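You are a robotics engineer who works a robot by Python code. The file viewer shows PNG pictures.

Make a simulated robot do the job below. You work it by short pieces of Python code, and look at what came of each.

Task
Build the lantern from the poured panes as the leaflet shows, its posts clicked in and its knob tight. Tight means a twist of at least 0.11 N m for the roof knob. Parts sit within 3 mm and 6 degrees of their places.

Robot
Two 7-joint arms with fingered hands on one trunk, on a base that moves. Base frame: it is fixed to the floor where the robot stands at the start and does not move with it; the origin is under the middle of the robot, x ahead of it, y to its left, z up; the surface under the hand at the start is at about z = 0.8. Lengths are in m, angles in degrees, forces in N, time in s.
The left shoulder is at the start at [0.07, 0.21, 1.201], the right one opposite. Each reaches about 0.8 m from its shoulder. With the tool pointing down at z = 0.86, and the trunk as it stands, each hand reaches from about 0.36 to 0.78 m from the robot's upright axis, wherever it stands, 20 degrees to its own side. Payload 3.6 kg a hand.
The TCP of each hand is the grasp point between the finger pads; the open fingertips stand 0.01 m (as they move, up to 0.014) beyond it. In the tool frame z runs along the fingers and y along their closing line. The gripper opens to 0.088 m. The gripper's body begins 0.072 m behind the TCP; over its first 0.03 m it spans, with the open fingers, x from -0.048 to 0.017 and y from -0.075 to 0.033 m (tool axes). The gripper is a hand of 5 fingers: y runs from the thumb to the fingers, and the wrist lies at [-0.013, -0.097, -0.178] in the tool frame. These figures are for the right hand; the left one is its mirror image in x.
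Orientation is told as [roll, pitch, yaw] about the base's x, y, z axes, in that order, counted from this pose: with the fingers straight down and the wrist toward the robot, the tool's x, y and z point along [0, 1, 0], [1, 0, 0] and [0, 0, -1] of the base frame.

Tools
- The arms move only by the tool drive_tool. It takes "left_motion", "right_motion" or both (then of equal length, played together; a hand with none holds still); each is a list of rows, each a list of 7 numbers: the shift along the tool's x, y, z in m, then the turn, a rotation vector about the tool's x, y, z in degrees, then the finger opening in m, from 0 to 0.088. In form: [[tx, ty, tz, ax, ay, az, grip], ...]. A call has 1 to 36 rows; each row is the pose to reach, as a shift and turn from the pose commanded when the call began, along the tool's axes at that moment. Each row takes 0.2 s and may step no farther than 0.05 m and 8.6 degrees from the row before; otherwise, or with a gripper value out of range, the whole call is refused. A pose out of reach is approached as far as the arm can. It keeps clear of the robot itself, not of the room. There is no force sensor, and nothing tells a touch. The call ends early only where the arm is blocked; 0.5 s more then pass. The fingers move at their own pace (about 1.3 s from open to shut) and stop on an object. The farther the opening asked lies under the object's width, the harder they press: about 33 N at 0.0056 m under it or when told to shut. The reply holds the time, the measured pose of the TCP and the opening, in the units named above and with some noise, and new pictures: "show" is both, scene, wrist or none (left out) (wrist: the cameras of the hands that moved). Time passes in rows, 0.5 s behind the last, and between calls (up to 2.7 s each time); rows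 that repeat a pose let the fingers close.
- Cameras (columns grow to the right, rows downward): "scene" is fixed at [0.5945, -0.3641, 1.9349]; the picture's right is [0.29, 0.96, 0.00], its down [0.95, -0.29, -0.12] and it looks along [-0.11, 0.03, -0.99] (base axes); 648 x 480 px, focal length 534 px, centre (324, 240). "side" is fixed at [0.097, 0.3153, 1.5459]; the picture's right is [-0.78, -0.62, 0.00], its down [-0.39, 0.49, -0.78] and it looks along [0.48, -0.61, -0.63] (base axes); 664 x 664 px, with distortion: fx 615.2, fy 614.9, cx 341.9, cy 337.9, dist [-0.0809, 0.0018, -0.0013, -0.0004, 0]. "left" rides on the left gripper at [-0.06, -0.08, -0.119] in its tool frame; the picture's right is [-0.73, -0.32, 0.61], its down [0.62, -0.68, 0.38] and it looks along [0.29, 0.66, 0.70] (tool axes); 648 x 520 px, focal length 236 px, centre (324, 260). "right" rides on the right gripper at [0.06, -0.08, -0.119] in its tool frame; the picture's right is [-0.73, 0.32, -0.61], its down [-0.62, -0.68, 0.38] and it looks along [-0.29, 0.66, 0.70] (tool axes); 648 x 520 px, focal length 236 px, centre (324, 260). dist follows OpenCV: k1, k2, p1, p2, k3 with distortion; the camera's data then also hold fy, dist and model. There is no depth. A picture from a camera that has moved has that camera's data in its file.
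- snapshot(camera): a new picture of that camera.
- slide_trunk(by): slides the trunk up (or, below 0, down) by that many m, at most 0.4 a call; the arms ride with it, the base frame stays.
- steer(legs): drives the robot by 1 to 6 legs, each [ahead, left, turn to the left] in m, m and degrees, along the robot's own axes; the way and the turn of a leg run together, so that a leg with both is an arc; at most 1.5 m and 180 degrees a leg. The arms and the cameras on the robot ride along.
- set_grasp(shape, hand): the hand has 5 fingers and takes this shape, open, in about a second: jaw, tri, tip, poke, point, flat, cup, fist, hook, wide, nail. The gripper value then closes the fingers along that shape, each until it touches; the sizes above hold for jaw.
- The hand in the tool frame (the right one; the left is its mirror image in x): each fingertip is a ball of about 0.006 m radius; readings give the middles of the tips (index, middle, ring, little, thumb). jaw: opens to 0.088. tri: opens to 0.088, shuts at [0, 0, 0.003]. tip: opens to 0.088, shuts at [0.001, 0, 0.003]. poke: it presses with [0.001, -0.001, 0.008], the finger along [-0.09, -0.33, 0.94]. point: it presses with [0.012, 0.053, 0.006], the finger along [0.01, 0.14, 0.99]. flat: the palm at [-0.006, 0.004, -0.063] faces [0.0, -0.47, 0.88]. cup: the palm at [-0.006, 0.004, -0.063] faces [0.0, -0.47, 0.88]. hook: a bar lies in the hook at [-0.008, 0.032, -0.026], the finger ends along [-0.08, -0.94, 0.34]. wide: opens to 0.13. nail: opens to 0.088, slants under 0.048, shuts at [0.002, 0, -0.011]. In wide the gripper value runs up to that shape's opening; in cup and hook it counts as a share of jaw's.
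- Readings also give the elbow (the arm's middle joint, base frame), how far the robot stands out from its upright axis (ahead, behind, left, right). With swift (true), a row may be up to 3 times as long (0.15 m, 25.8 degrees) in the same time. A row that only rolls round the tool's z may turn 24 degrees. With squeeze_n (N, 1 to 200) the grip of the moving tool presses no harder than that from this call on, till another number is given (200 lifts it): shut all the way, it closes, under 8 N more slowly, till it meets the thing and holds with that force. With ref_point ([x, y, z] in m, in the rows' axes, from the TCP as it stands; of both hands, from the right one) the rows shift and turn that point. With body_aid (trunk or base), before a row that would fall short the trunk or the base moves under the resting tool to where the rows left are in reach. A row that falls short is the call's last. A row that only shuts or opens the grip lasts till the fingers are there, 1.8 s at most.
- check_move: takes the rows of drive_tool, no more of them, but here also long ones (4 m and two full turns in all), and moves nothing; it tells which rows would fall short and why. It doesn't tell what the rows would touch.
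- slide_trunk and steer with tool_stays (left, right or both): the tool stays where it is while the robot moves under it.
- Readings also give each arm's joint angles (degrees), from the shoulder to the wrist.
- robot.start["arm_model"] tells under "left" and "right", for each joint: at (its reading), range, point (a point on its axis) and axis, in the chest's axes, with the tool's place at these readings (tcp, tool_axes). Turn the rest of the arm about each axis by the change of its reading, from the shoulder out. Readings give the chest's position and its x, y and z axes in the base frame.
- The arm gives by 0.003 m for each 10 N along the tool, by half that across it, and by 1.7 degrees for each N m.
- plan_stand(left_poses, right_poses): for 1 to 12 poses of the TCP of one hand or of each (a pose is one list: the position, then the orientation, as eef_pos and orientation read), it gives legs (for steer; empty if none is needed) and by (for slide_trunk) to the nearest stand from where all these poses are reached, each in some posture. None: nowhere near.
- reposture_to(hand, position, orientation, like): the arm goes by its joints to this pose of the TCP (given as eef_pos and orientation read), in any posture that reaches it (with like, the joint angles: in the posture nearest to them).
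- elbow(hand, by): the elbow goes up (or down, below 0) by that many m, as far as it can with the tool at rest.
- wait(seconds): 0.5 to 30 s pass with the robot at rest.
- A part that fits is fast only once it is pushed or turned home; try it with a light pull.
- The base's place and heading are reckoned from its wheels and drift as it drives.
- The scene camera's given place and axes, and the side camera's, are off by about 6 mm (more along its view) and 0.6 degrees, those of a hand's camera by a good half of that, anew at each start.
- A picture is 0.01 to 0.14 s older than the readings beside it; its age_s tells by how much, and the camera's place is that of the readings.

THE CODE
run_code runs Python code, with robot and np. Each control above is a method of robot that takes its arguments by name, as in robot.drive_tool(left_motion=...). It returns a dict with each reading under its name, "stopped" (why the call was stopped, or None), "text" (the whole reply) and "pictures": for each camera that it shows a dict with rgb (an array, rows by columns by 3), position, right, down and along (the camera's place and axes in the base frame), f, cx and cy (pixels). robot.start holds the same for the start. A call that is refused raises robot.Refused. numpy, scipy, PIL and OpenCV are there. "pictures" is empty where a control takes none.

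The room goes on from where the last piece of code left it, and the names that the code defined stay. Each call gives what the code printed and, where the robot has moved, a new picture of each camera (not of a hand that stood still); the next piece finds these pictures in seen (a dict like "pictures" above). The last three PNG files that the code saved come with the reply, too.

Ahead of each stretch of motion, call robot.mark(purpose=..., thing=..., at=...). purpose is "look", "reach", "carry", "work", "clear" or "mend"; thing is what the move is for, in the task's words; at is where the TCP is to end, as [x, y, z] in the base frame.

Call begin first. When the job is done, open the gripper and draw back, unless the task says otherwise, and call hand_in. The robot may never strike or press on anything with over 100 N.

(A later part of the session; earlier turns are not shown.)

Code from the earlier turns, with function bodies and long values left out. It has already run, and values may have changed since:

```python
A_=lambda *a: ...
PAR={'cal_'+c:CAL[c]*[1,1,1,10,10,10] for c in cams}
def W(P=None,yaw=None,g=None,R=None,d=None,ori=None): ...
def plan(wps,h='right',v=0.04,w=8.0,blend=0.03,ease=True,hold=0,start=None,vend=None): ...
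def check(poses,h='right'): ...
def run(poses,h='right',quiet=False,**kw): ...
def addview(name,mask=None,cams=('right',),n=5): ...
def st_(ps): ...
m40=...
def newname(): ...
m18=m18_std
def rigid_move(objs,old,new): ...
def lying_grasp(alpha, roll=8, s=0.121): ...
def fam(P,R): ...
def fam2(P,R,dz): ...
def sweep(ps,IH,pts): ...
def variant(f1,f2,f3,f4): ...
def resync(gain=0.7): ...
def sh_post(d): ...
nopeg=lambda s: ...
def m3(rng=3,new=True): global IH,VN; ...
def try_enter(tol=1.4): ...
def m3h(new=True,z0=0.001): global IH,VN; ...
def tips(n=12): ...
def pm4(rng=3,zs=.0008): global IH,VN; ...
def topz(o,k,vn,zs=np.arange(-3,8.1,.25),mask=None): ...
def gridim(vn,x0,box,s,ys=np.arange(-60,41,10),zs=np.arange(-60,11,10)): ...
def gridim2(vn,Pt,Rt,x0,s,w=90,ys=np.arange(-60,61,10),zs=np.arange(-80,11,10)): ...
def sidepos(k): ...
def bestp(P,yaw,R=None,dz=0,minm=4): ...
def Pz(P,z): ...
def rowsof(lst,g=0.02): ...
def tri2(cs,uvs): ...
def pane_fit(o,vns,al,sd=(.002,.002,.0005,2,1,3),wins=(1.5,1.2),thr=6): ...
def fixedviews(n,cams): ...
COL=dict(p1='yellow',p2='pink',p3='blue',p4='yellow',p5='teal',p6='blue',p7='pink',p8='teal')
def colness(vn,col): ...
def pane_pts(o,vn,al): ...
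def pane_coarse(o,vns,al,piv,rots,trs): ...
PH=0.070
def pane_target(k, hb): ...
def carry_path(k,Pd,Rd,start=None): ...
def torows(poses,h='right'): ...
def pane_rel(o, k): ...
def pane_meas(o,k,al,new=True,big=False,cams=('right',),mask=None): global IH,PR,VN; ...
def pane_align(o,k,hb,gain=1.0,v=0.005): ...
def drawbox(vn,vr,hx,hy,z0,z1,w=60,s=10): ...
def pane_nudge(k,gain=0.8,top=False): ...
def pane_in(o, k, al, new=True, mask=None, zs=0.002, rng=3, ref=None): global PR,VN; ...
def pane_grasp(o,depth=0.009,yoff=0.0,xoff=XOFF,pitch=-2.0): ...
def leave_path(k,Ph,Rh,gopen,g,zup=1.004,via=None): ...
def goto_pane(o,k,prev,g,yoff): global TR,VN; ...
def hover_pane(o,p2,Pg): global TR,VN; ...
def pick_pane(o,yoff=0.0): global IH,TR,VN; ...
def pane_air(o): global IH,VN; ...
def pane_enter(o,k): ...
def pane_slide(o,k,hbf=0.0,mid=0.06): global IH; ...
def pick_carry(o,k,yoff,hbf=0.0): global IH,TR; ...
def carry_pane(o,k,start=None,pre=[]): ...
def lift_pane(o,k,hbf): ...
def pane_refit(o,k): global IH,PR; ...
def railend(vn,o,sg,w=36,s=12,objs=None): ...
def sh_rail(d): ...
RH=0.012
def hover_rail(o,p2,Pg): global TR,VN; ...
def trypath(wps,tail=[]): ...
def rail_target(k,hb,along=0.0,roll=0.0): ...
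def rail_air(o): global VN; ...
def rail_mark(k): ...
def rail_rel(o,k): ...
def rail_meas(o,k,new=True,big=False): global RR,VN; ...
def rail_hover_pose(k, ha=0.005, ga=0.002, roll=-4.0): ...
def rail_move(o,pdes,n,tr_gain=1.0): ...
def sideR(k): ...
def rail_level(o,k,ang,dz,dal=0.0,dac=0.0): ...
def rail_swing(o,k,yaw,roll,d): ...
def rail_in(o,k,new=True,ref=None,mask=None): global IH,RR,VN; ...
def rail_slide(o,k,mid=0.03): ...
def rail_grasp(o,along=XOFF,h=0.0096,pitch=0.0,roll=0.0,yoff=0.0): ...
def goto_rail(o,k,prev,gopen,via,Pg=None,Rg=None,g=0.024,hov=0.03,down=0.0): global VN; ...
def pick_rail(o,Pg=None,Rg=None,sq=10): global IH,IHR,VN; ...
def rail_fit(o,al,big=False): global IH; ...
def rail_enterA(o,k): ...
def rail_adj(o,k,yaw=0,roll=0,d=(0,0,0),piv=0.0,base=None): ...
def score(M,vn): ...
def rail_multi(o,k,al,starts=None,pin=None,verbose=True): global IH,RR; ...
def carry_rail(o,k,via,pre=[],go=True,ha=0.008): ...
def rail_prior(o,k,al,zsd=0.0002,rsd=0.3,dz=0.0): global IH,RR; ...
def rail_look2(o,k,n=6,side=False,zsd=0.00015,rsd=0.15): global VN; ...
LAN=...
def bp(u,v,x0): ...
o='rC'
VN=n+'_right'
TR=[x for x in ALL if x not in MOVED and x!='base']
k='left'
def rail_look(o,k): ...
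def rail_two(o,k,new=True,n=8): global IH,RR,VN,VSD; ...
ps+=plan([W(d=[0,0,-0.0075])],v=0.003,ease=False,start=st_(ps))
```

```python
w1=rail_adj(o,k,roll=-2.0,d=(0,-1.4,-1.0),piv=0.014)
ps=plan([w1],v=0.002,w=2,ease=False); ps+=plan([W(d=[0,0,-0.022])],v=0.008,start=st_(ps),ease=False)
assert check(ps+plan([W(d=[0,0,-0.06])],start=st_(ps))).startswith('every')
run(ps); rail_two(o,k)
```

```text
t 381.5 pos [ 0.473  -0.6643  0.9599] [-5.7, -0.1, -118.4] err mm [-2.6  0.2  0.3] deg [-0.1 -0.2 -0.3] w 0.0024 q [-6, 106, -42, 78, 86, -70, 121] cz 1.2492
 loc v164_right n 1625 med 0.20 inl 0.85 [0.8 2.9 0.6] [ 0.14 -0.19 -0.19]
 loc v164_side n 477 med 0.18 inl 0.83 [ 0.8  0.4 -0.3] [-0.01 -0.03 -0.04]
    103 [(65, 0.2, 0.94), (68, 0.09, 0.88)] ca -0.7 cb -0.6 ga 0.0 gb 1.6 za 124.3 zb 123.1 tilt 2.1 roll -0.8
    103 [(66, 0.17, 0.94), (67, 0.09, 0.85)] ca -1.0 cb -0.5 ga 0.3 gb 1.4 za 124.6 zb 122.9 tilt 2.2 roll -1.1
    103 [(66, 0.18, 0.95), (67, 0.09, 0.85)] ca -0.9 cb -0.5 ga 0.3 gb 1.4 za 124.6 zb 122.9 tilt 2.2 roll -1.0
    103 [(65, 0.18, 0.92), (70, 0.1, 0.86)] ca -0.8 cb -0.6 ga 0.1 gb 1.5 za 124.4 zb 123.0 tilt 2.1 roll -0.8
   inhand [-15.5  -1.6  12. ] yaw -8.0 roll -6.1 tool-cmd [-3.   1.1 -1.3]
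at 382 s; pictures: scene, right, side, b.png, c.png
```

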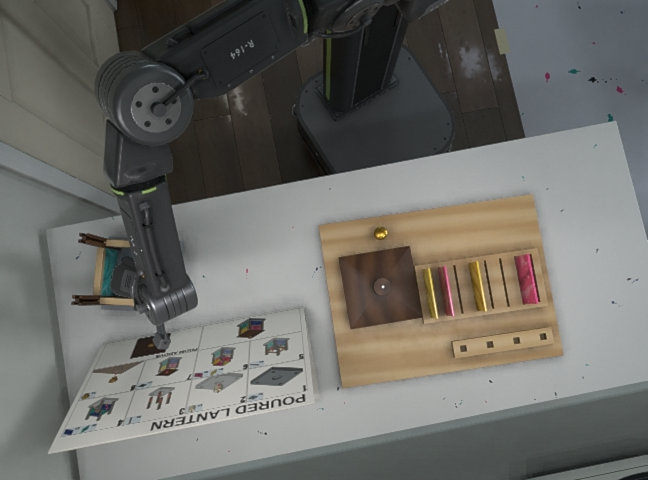

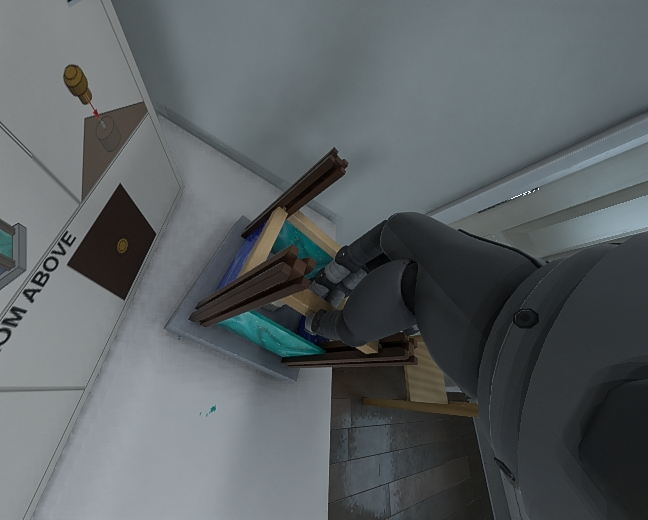

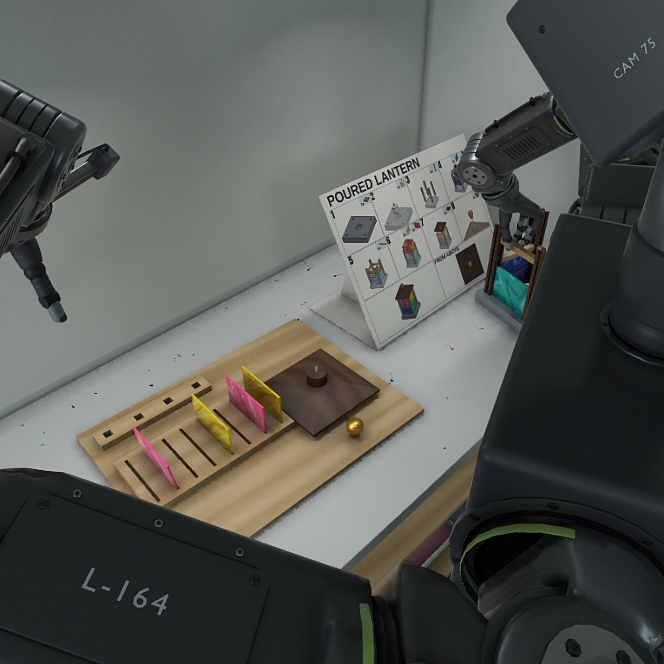

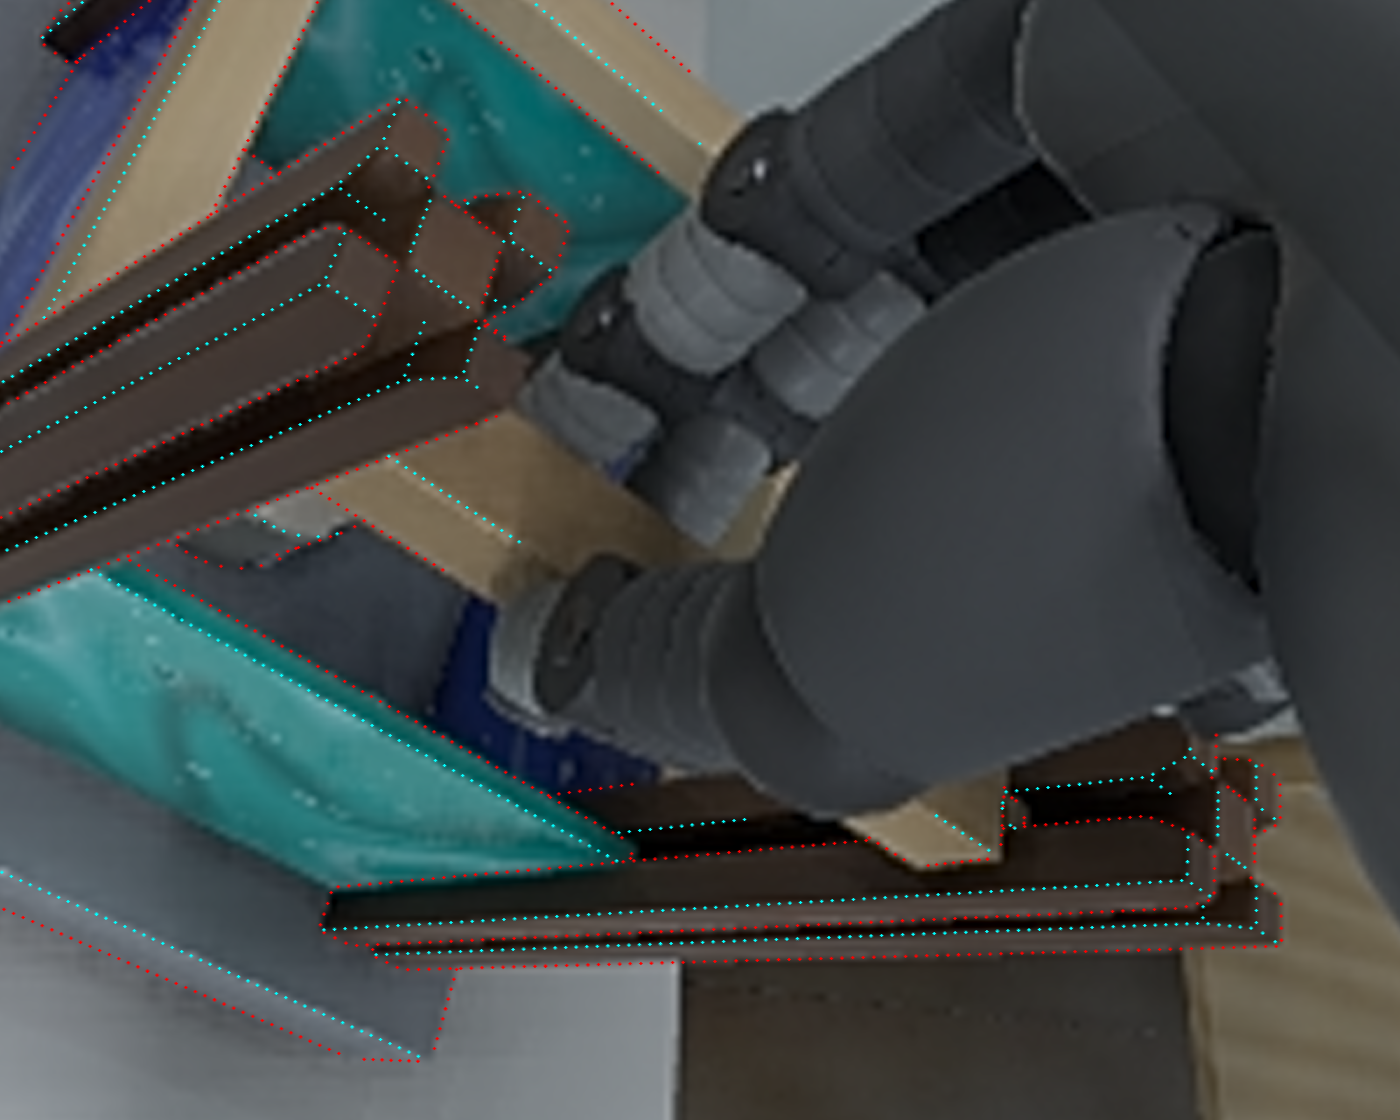

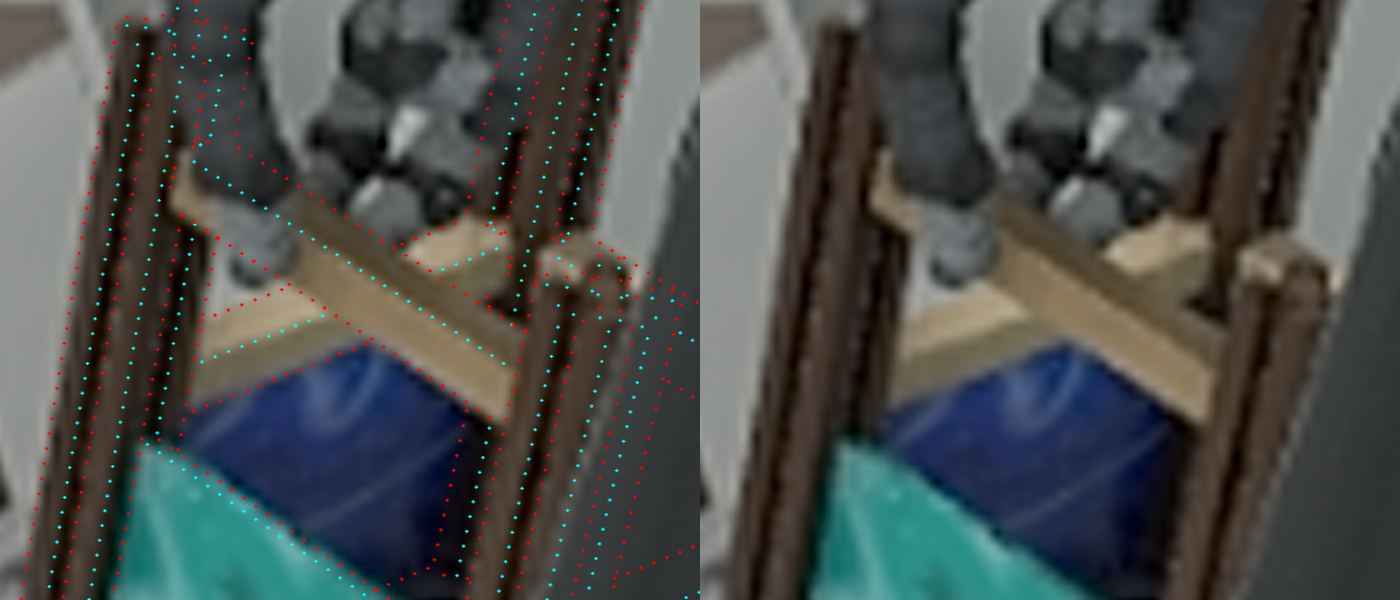

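```python
hb2=0.1240
ps=plan([W(d=sideR(k)@A_(0.5,-0.7,0)*1e-3+[0,0,-0.004]),W(d=[0,0,-(hb2-PH-0.008)])],v=0.012,blend=0); ps+=plan([W(d=[0,0,-0.0045])],v=0.0023,ease=False,start=st_(ps))
assert check(ps).startswith('every')
run(ps); rail_two(o,k)
```

```text
t 383.5 pos [ 0.471  -0.6646  0.9057] [-5.7, -0.2, -118.3] err mm [-3.8  0.1  0.6] deg [-0.2 -0.2 -0.2] w 0.0021 q [-9, 96, -36, 73, 78, -71, 123] cz 1.2492
 loc v165_right n 1909 med 0.17 inl 0.82 [2.1 1.  0.5] [ 0.11 -0.24 -0.07]
 loc v165_side n 417 med 0.18 inl 0.84 [ 0.5  0.4 -0.5] [-0.03 -0.02 -0.07]
    111 [(69, 0.1, 0.91), (71, 0.1, 0.85)] ca 0.6 cb -0.4 ga 0.6 gb 1.1 za 70.3 zb 69.9 tilt 2.1 roll -0.3
    109 [(69, 0.1, 0.9), (70, 0.11, 0.86)] ca 0.9 cb -0.5 ga 0.5 gb 1.2 za 69.9 zb 70.1 tilt 2.1 roll 0.1
    109 [(69, 0.1, 0.9), (71, 0.1, 0.83)] ca 0.7 cb -0.5 ga 0.5 gb 1.1 za 70.2 zb 69.9 tilt 2.1 roll -0.2
    109 [(68, 0.11, 0.9), (71, 0.1, 0.85)] ca 0.5 cb -0.3 ga 0.7 gb 1.0 za 70.6 zb 69.7 tilt 2.0 roll -0.6
   inhand [-15.4  -1.7  12.1] yaw -7.3 roll -5.6 tool-cmd [-3.2  0.8 -0.2]
at 383 s; pictures: scene, right, side, b.png, c.png
```

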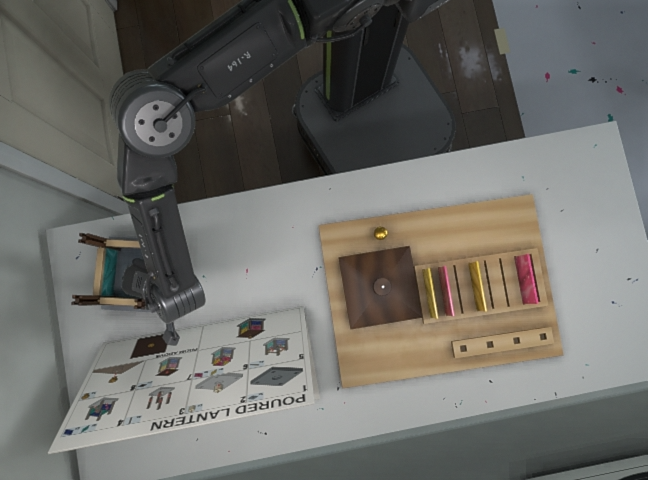

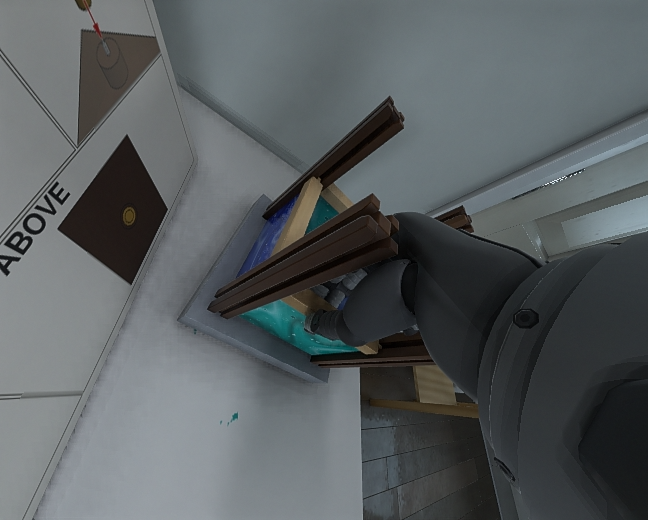

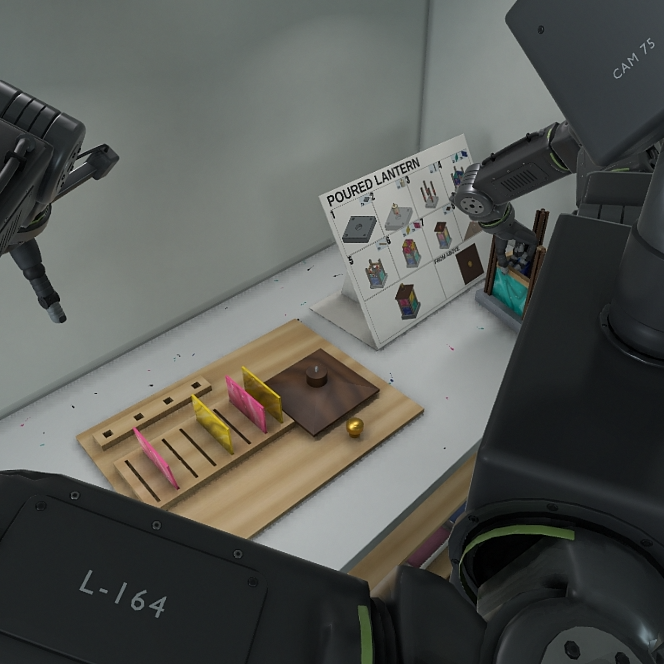

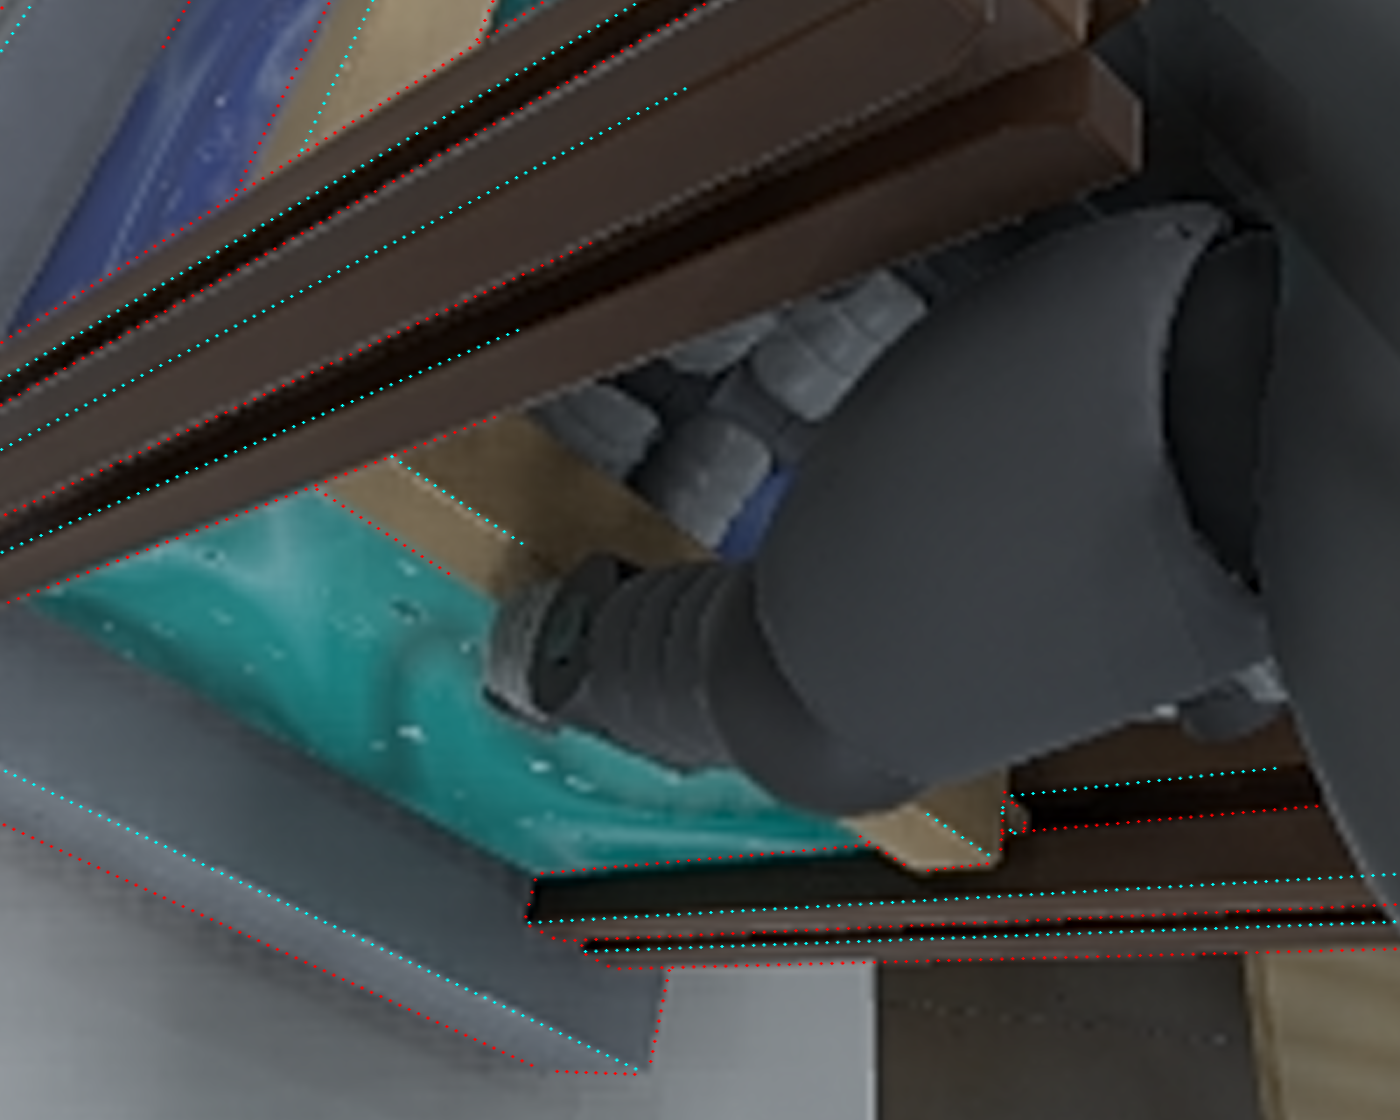

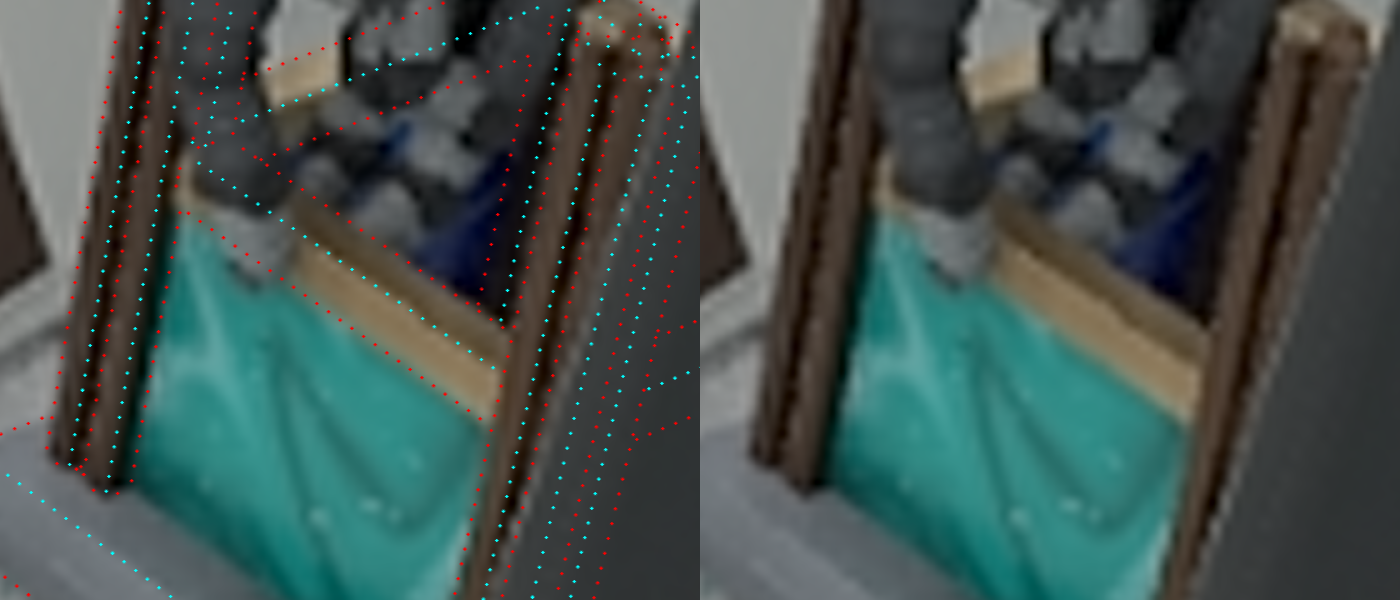

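```python
PAR['rC']=rail_target('left',PH)
if 'rC' not in LAN: LAN+=['rC']
print(COL,RH)
```

```text
{'p1': 'yellow', 'p2': 'pink', 'p3': 'blue', 'p4': 'yellow', 'p5': 'teal', 'p6': 'blue', 'p7': 'pink', 'p8': 'teal'} 0.012
at 383 s; pictures: none, as the robot has not moved
```

```python
def goto_pane(o,k,prev,g,yoff,gopen=0.016,zup=1.004):
    global VN,TR
    Pg,Rg=pane_grasp(o,yoff=yoff)
    p1,p2=leave_path(k,Pg+[0,0,0.024],Rg,gopen,g,zup=zup)
    txt=check(p1[-1:]+p2+plan([W(Pg)],start=st_(p2))); print(len(p1),len(p2),txt.split('\n')[0]); assert txt.startswith('every')
    txt=check(p1); assert txt.startswith('every'),txt
    robot.mark(purpose='clear',thing=prev,at=list(p1[-1][0])); run(p1)
    n=newname(); addview(n,m18|m40,('right',),n=4); VN=n+'_right'
    txt=check(p2+plan([W(Pg)],start=st_(p2))); assert txt.startswith('every'),txt
    return p2,Pg
p2,Pg=goto_pane('p7','left','rail',0.016,0.001,gopen=0.024)
rail_in('rC','left',new=False,ref=PH); PAR['rC']=rail_target('left',PH)
```

```text
5 28 every row is in reach
t 386.1 pos [ 0.4706 -0.6658  1.001 ] [-5.7, -0.1, -118.4] err mm [-4.2 -1.1 -3. ] deg [-0.1 -0.2 -0.3] w 0.0229 q [-4, 113, -45, 81, 91, -69, 119] cz 1.2516
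 loc v166_right n 959 med 0.20 inl 0.86 [1.9 0.9 0.3] [ 0.03 -0.12 -0.11]
  in ca 0.1 cb 0.1 ga 0.8 gb 0.9 za 71.2 zb 70.1 tilt 2.8 roll -0.7 | by hand 70.0 {'v166_right': (147, 0.21, 0.84)} tool-cmd [-5.  -0.6 -3.1]
at 386 s; pictures: scene, right, side, b.png
```

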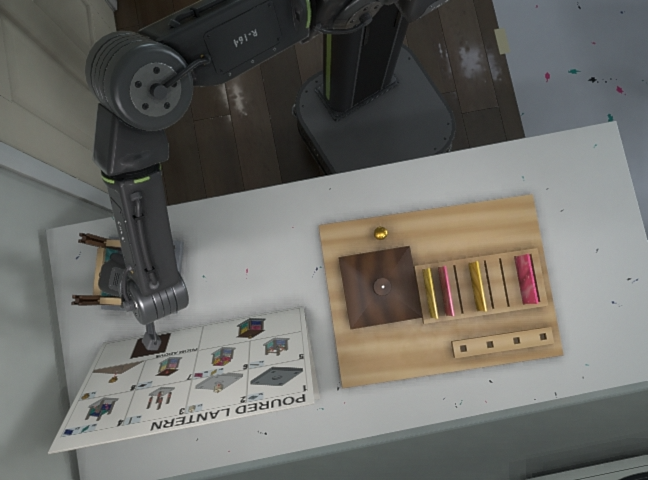

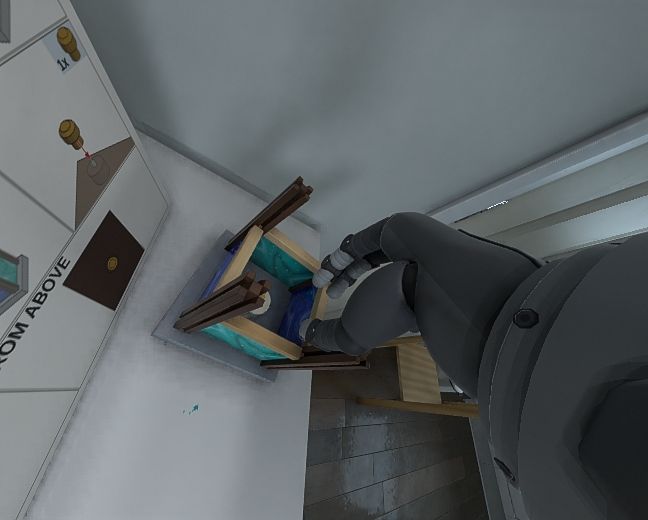

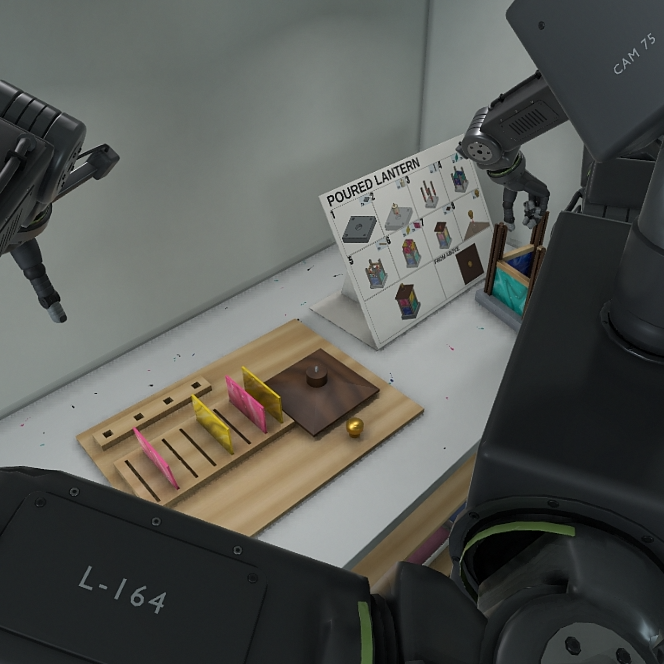

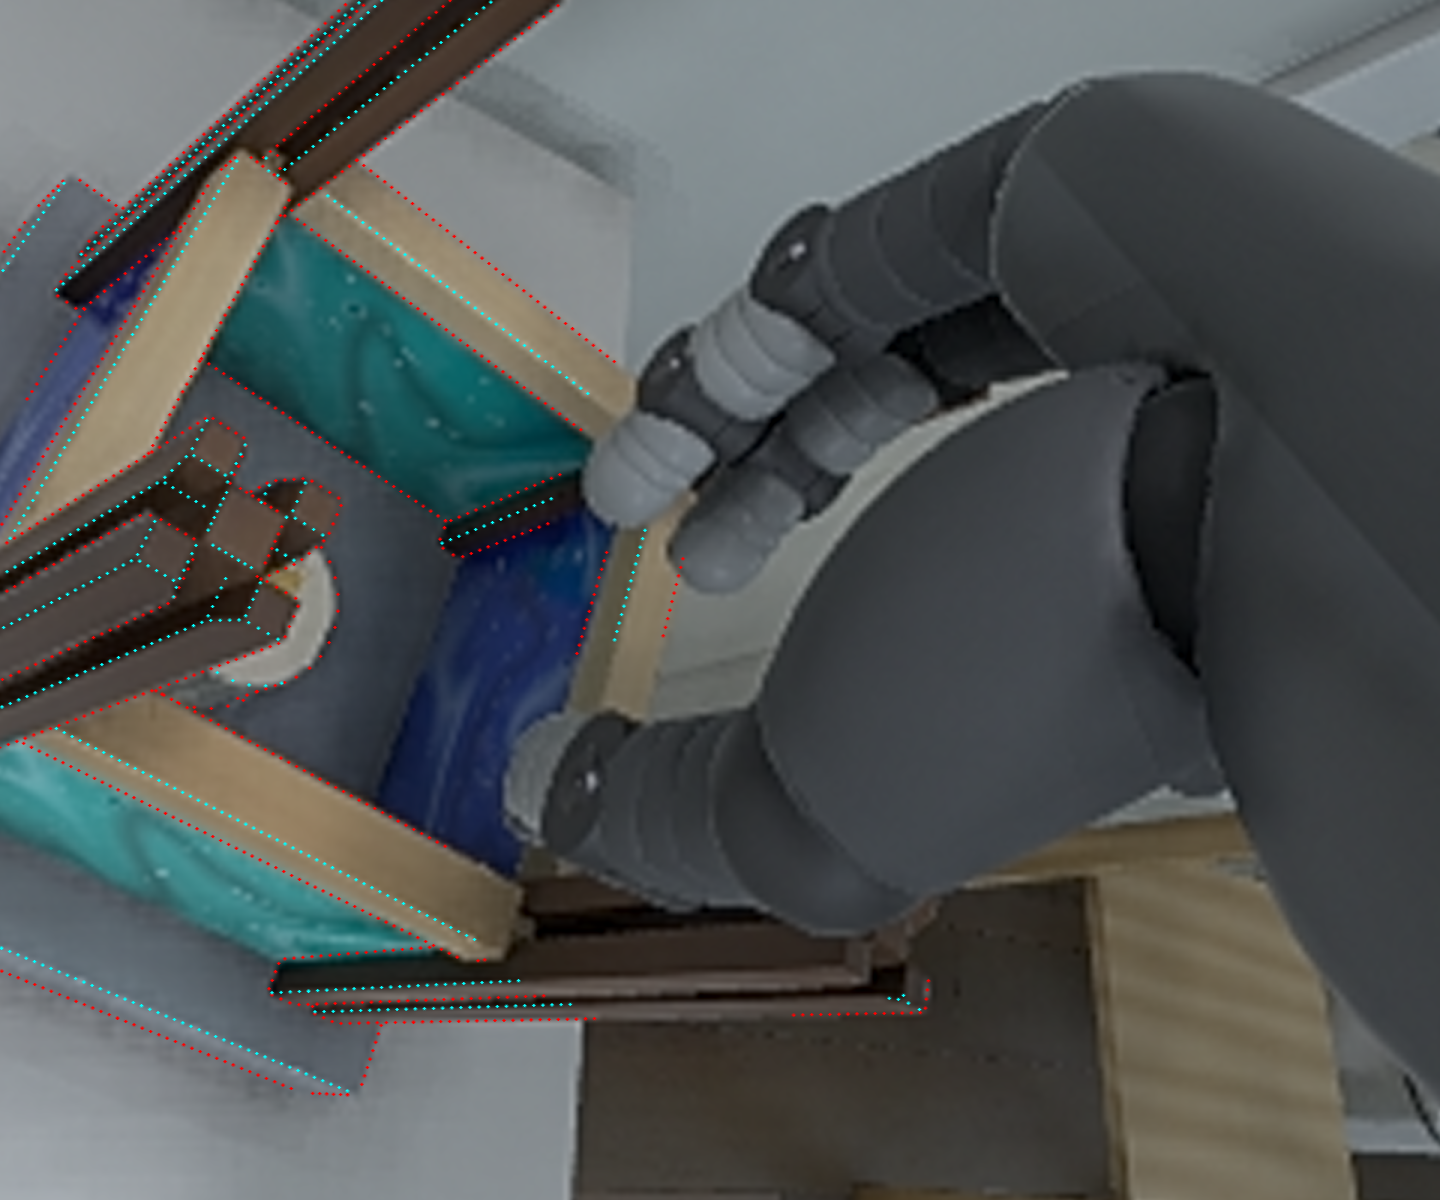

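```python
hover_pane('p7',p2,Pg)
```

```text
t 393.2 pos [0.6586 0.0403 0.895 ] [-0.2, -2.1, 81.4] err mm [-1.5  2.6  2.3] deg [ 0.1 -0.2 -0.2] w 0.0155 q [45, 25, -47, 74, 70, -63, -39] cz 1.2524
 loc v167_right n 611 med 0.14 inl 0.92 [ 0.1 -1.1  0.4] [0.13 0.1  0.13]
  p7 [ 0.6743  0.0402  0.8775 81.5973 -0.0278  5.0362] shift [ 0.6  5.5 -0.2] {'v167_right': (103, 0.07, 0.9)} tool-cmd [-1.6  2.1  1.1]
at 393 s; pictures: scene, right, side, a.png
```

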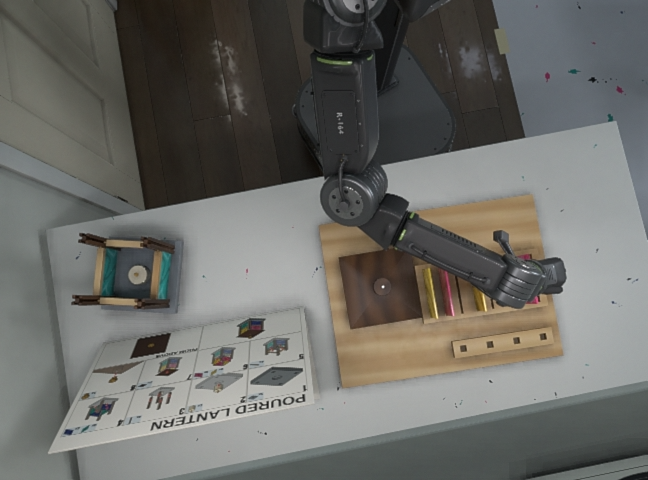

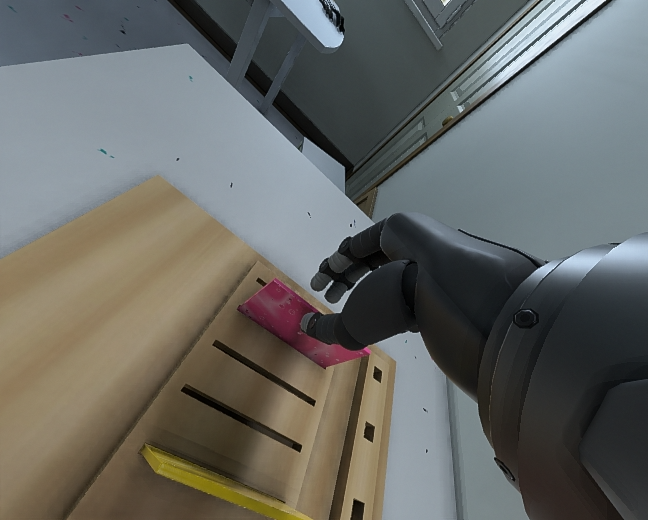

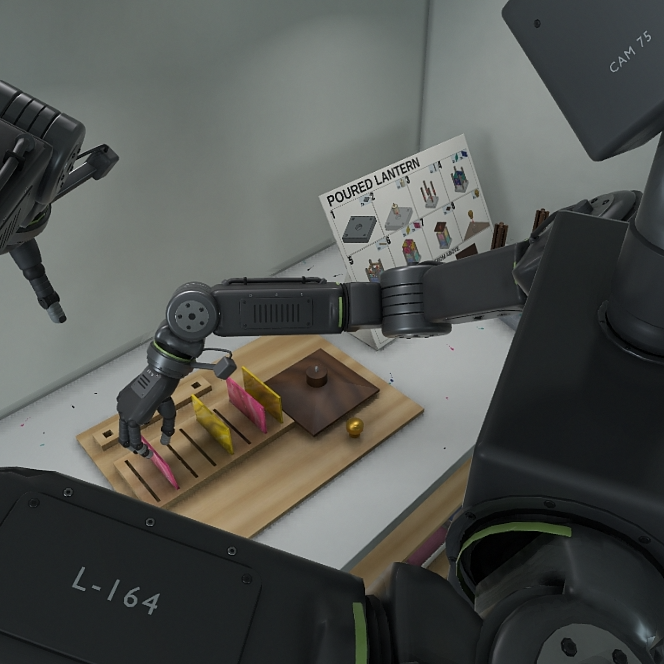

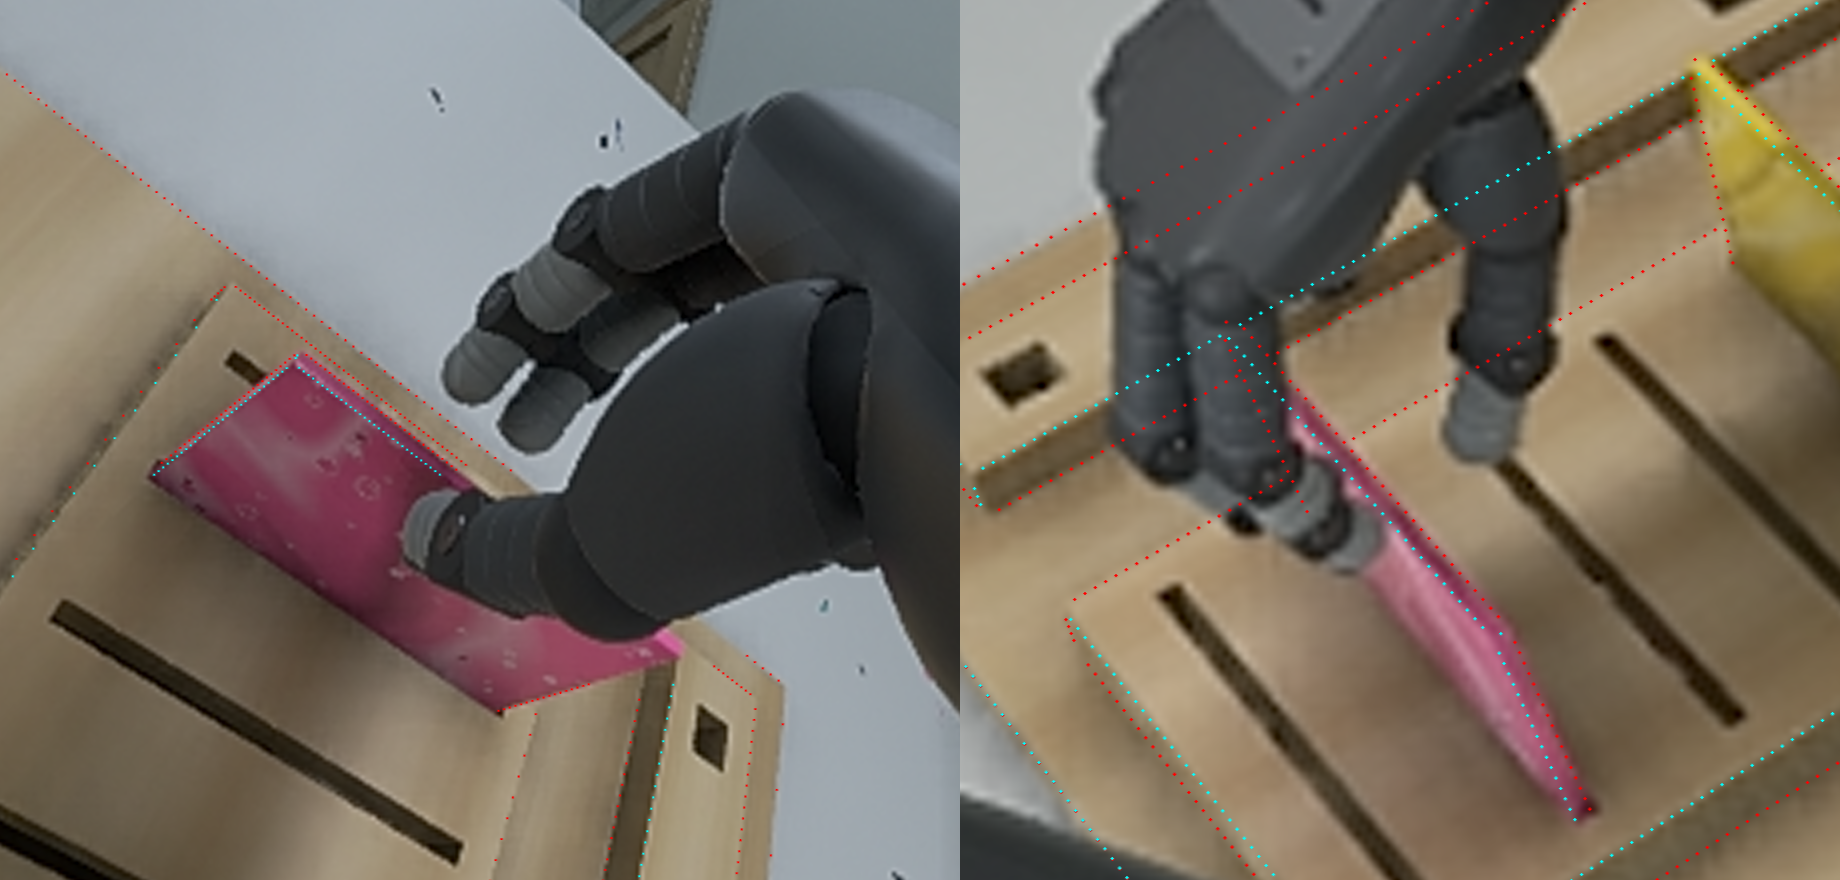

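```python
o,k='p7','far'
pick_carry(o,k,-0.0015,hbf=0.082)
```

```text
t 395.5 pos [0.6612 0.0385 0.8683] [0.1, -1.8, 81.7] err mm [ 1.  -1.5 -0.3] deg [-0.2  0.1  0.1] w 0.0009 q [44, 23, -47, 69, 70, -61, -44] cz 1.2524
 loc v168_right n 504 med 0.14 inl 0.89 [ 0.9 -0.3  1.2] [0.08 0.1  0.08]
  p7 [ 0.676   0.0387  0.8774 80.967   0.2838  2.3149] inhand [-14.8   1.7  -9.9] {'v168_right': (101, 0.12, 0.96)} tool-cmd [ 0.9 -0.5 -1.1]
28 every row is in reach
t 401.7 pos [ 0.4989 -0.7143  1.0481] [-1.0, -5.8, -19.5] err mm [ 3.3 -2.9  1.5] deg [-0.   0.2 -0. ] w 0.0 q [65, 119, -91, 77, 122, -29, -21] cz 1.2498
 loc v169_right n 1184 med 0.19 inl 0.87 [-0.4  0.3 -0.9] [ 0.09 -0.11 -0.12]
   ca 3.8 cb 3.0 along 1.4 za 164.6 zb 161.3 topx 3.3 topy -1.0 tilt -0.1 roll -2.0 | inhand [-14.6   0.9  -9.6] {'v169_right': (202, 0.07, 0.96)} tool-cmd [ 2.6 -2.1  0.7]
elbow [0.1604, -0.5124, 1.3021]
at 402 s; pictures: scene, right, side, a.png, b.png
```

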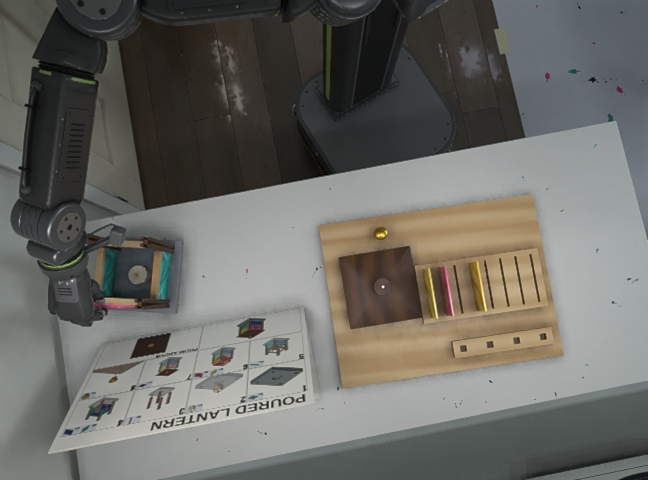

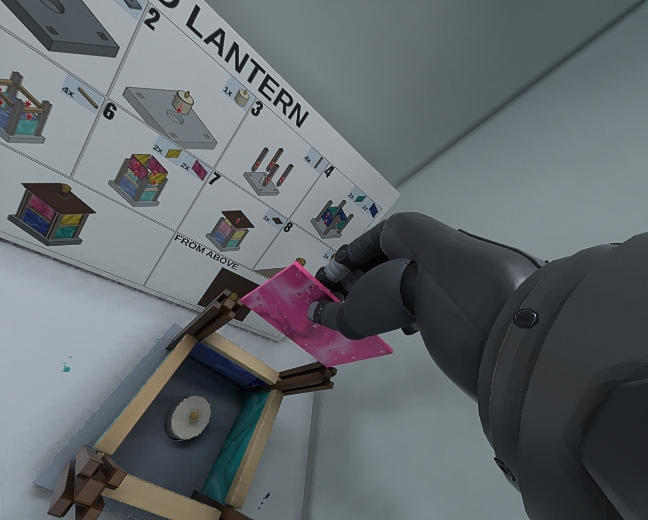

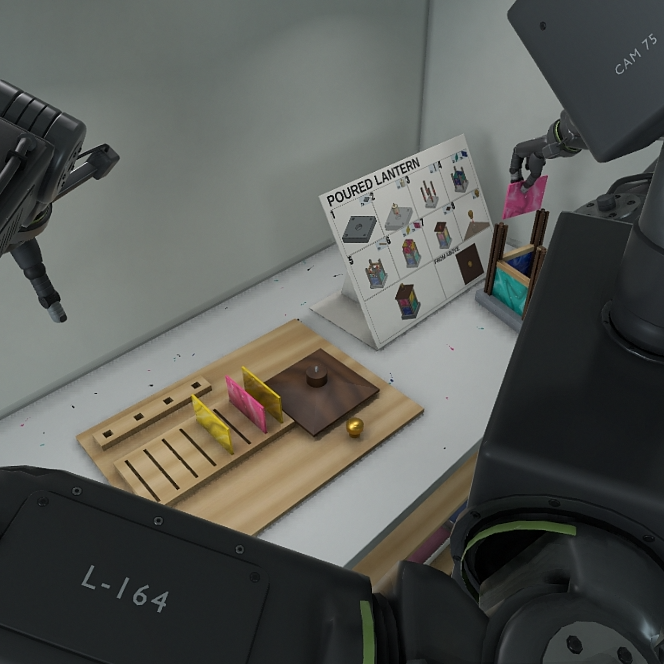

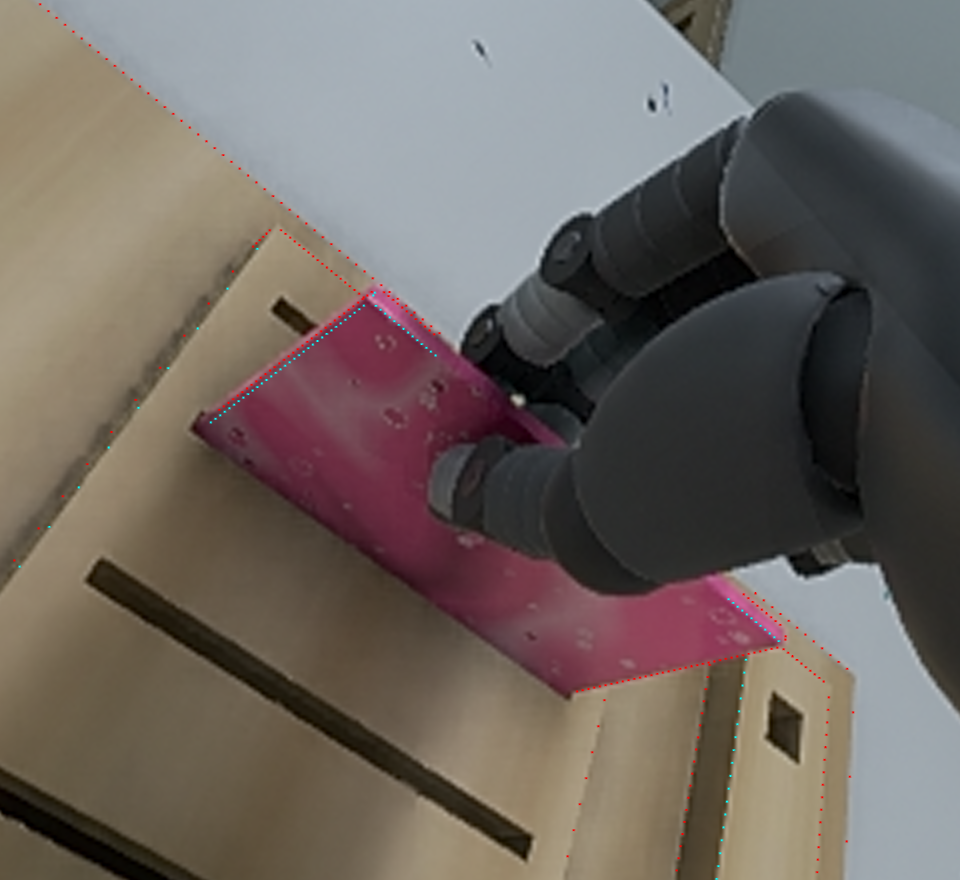

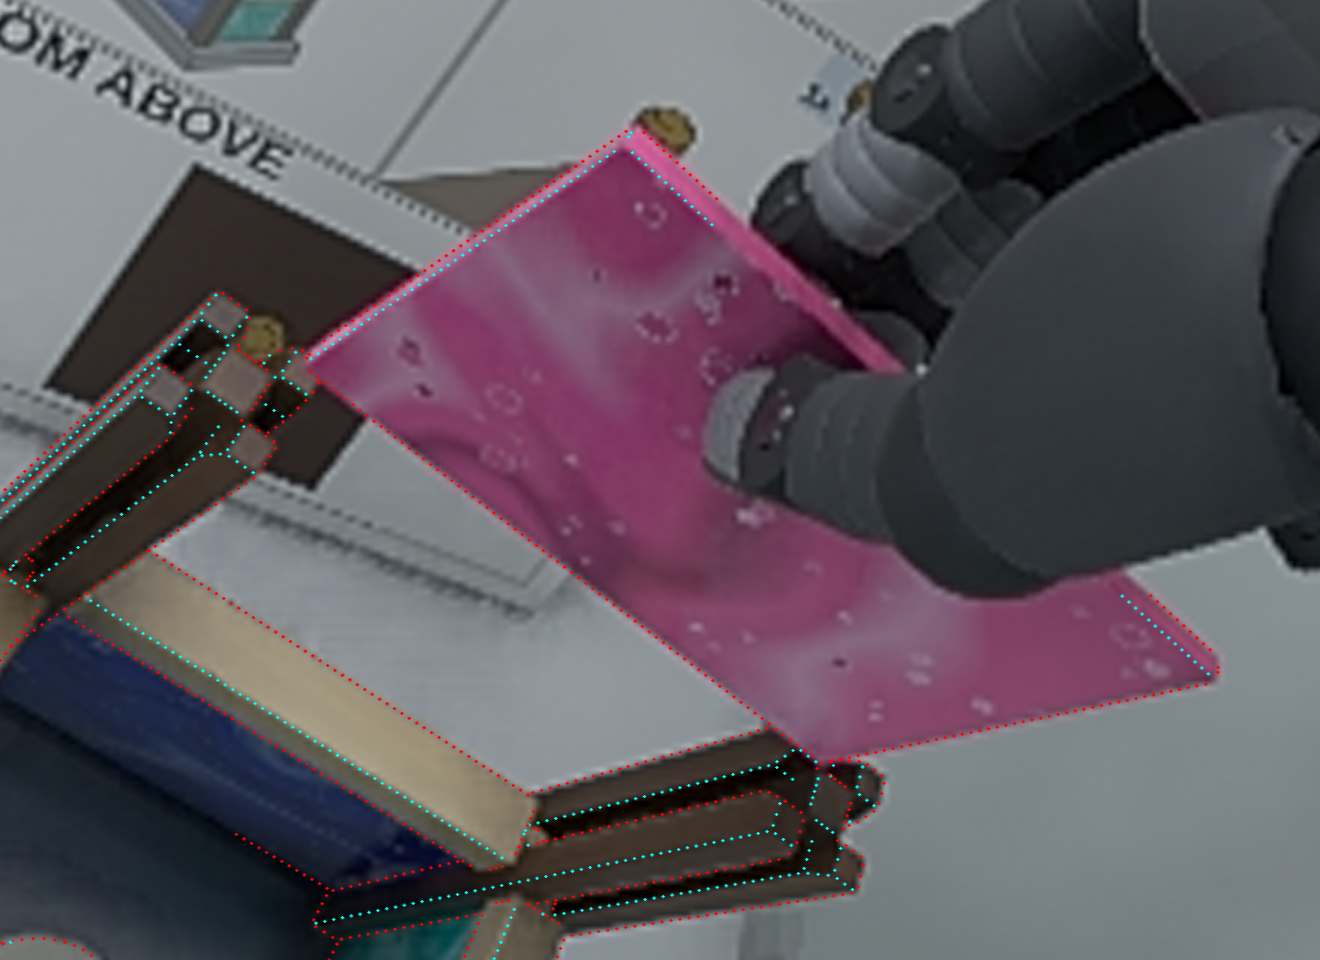

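```python
pane_enter(o,k)
```

```text
t 403.1 pos [ 0.4938 -0.7104  1.0432] [-2.9, -5.9, -18.8] err mm [ 1.3 -0.8  1.1] deg [-0. -0. -0.] w 0.0 q [64, 120, -92, 79, 120, -27, -20] cz 1.2498
 loc v170_right n 1196 med 0.19 inl 0.86 [-0.3  0.3 -0.6] [ 0.12 -0.11 -0.13]
   ca -1.2 cb -1.3 along 0.4 za 159.1 zb 159.0 topx -1.4 topy 0.4 tilt -0.2 roll -0.0 | inhand [-14.5   0.8  -9.8] {'v170_right': (205, 0.07, 0.98)} tool-cmd [ 1.6 -1.4  0.7]
t 404.7 pos [ 0.4951 -0.71    1.0301] [-2.9, -5.8, -18.7] err mm [1.9 0.2 0.5] deg [0.  0.1 0.1] w 0.0 q [65, 120, -94, 79, 120, -25, -21] cz 1.2498
 loc v171_right n 1103 med 0.18 inl 0.86 [-0.8  1.2  0.5] [ 0.08 -0.07 -0.1 ]
   ca 0.2 cb 0.2 along 0.2 za 145.0 zb 147.5 topx -1.4 topy 2.0 tilt -1.3 roll 1.5 | inhand [-14.    0.8  -9.8] {'v171_right': (192, 0.07, 0.97)} tool-cmd [1.3 0.1 0.3]
at 405 s; pictures: scene, right, side, a.png
```

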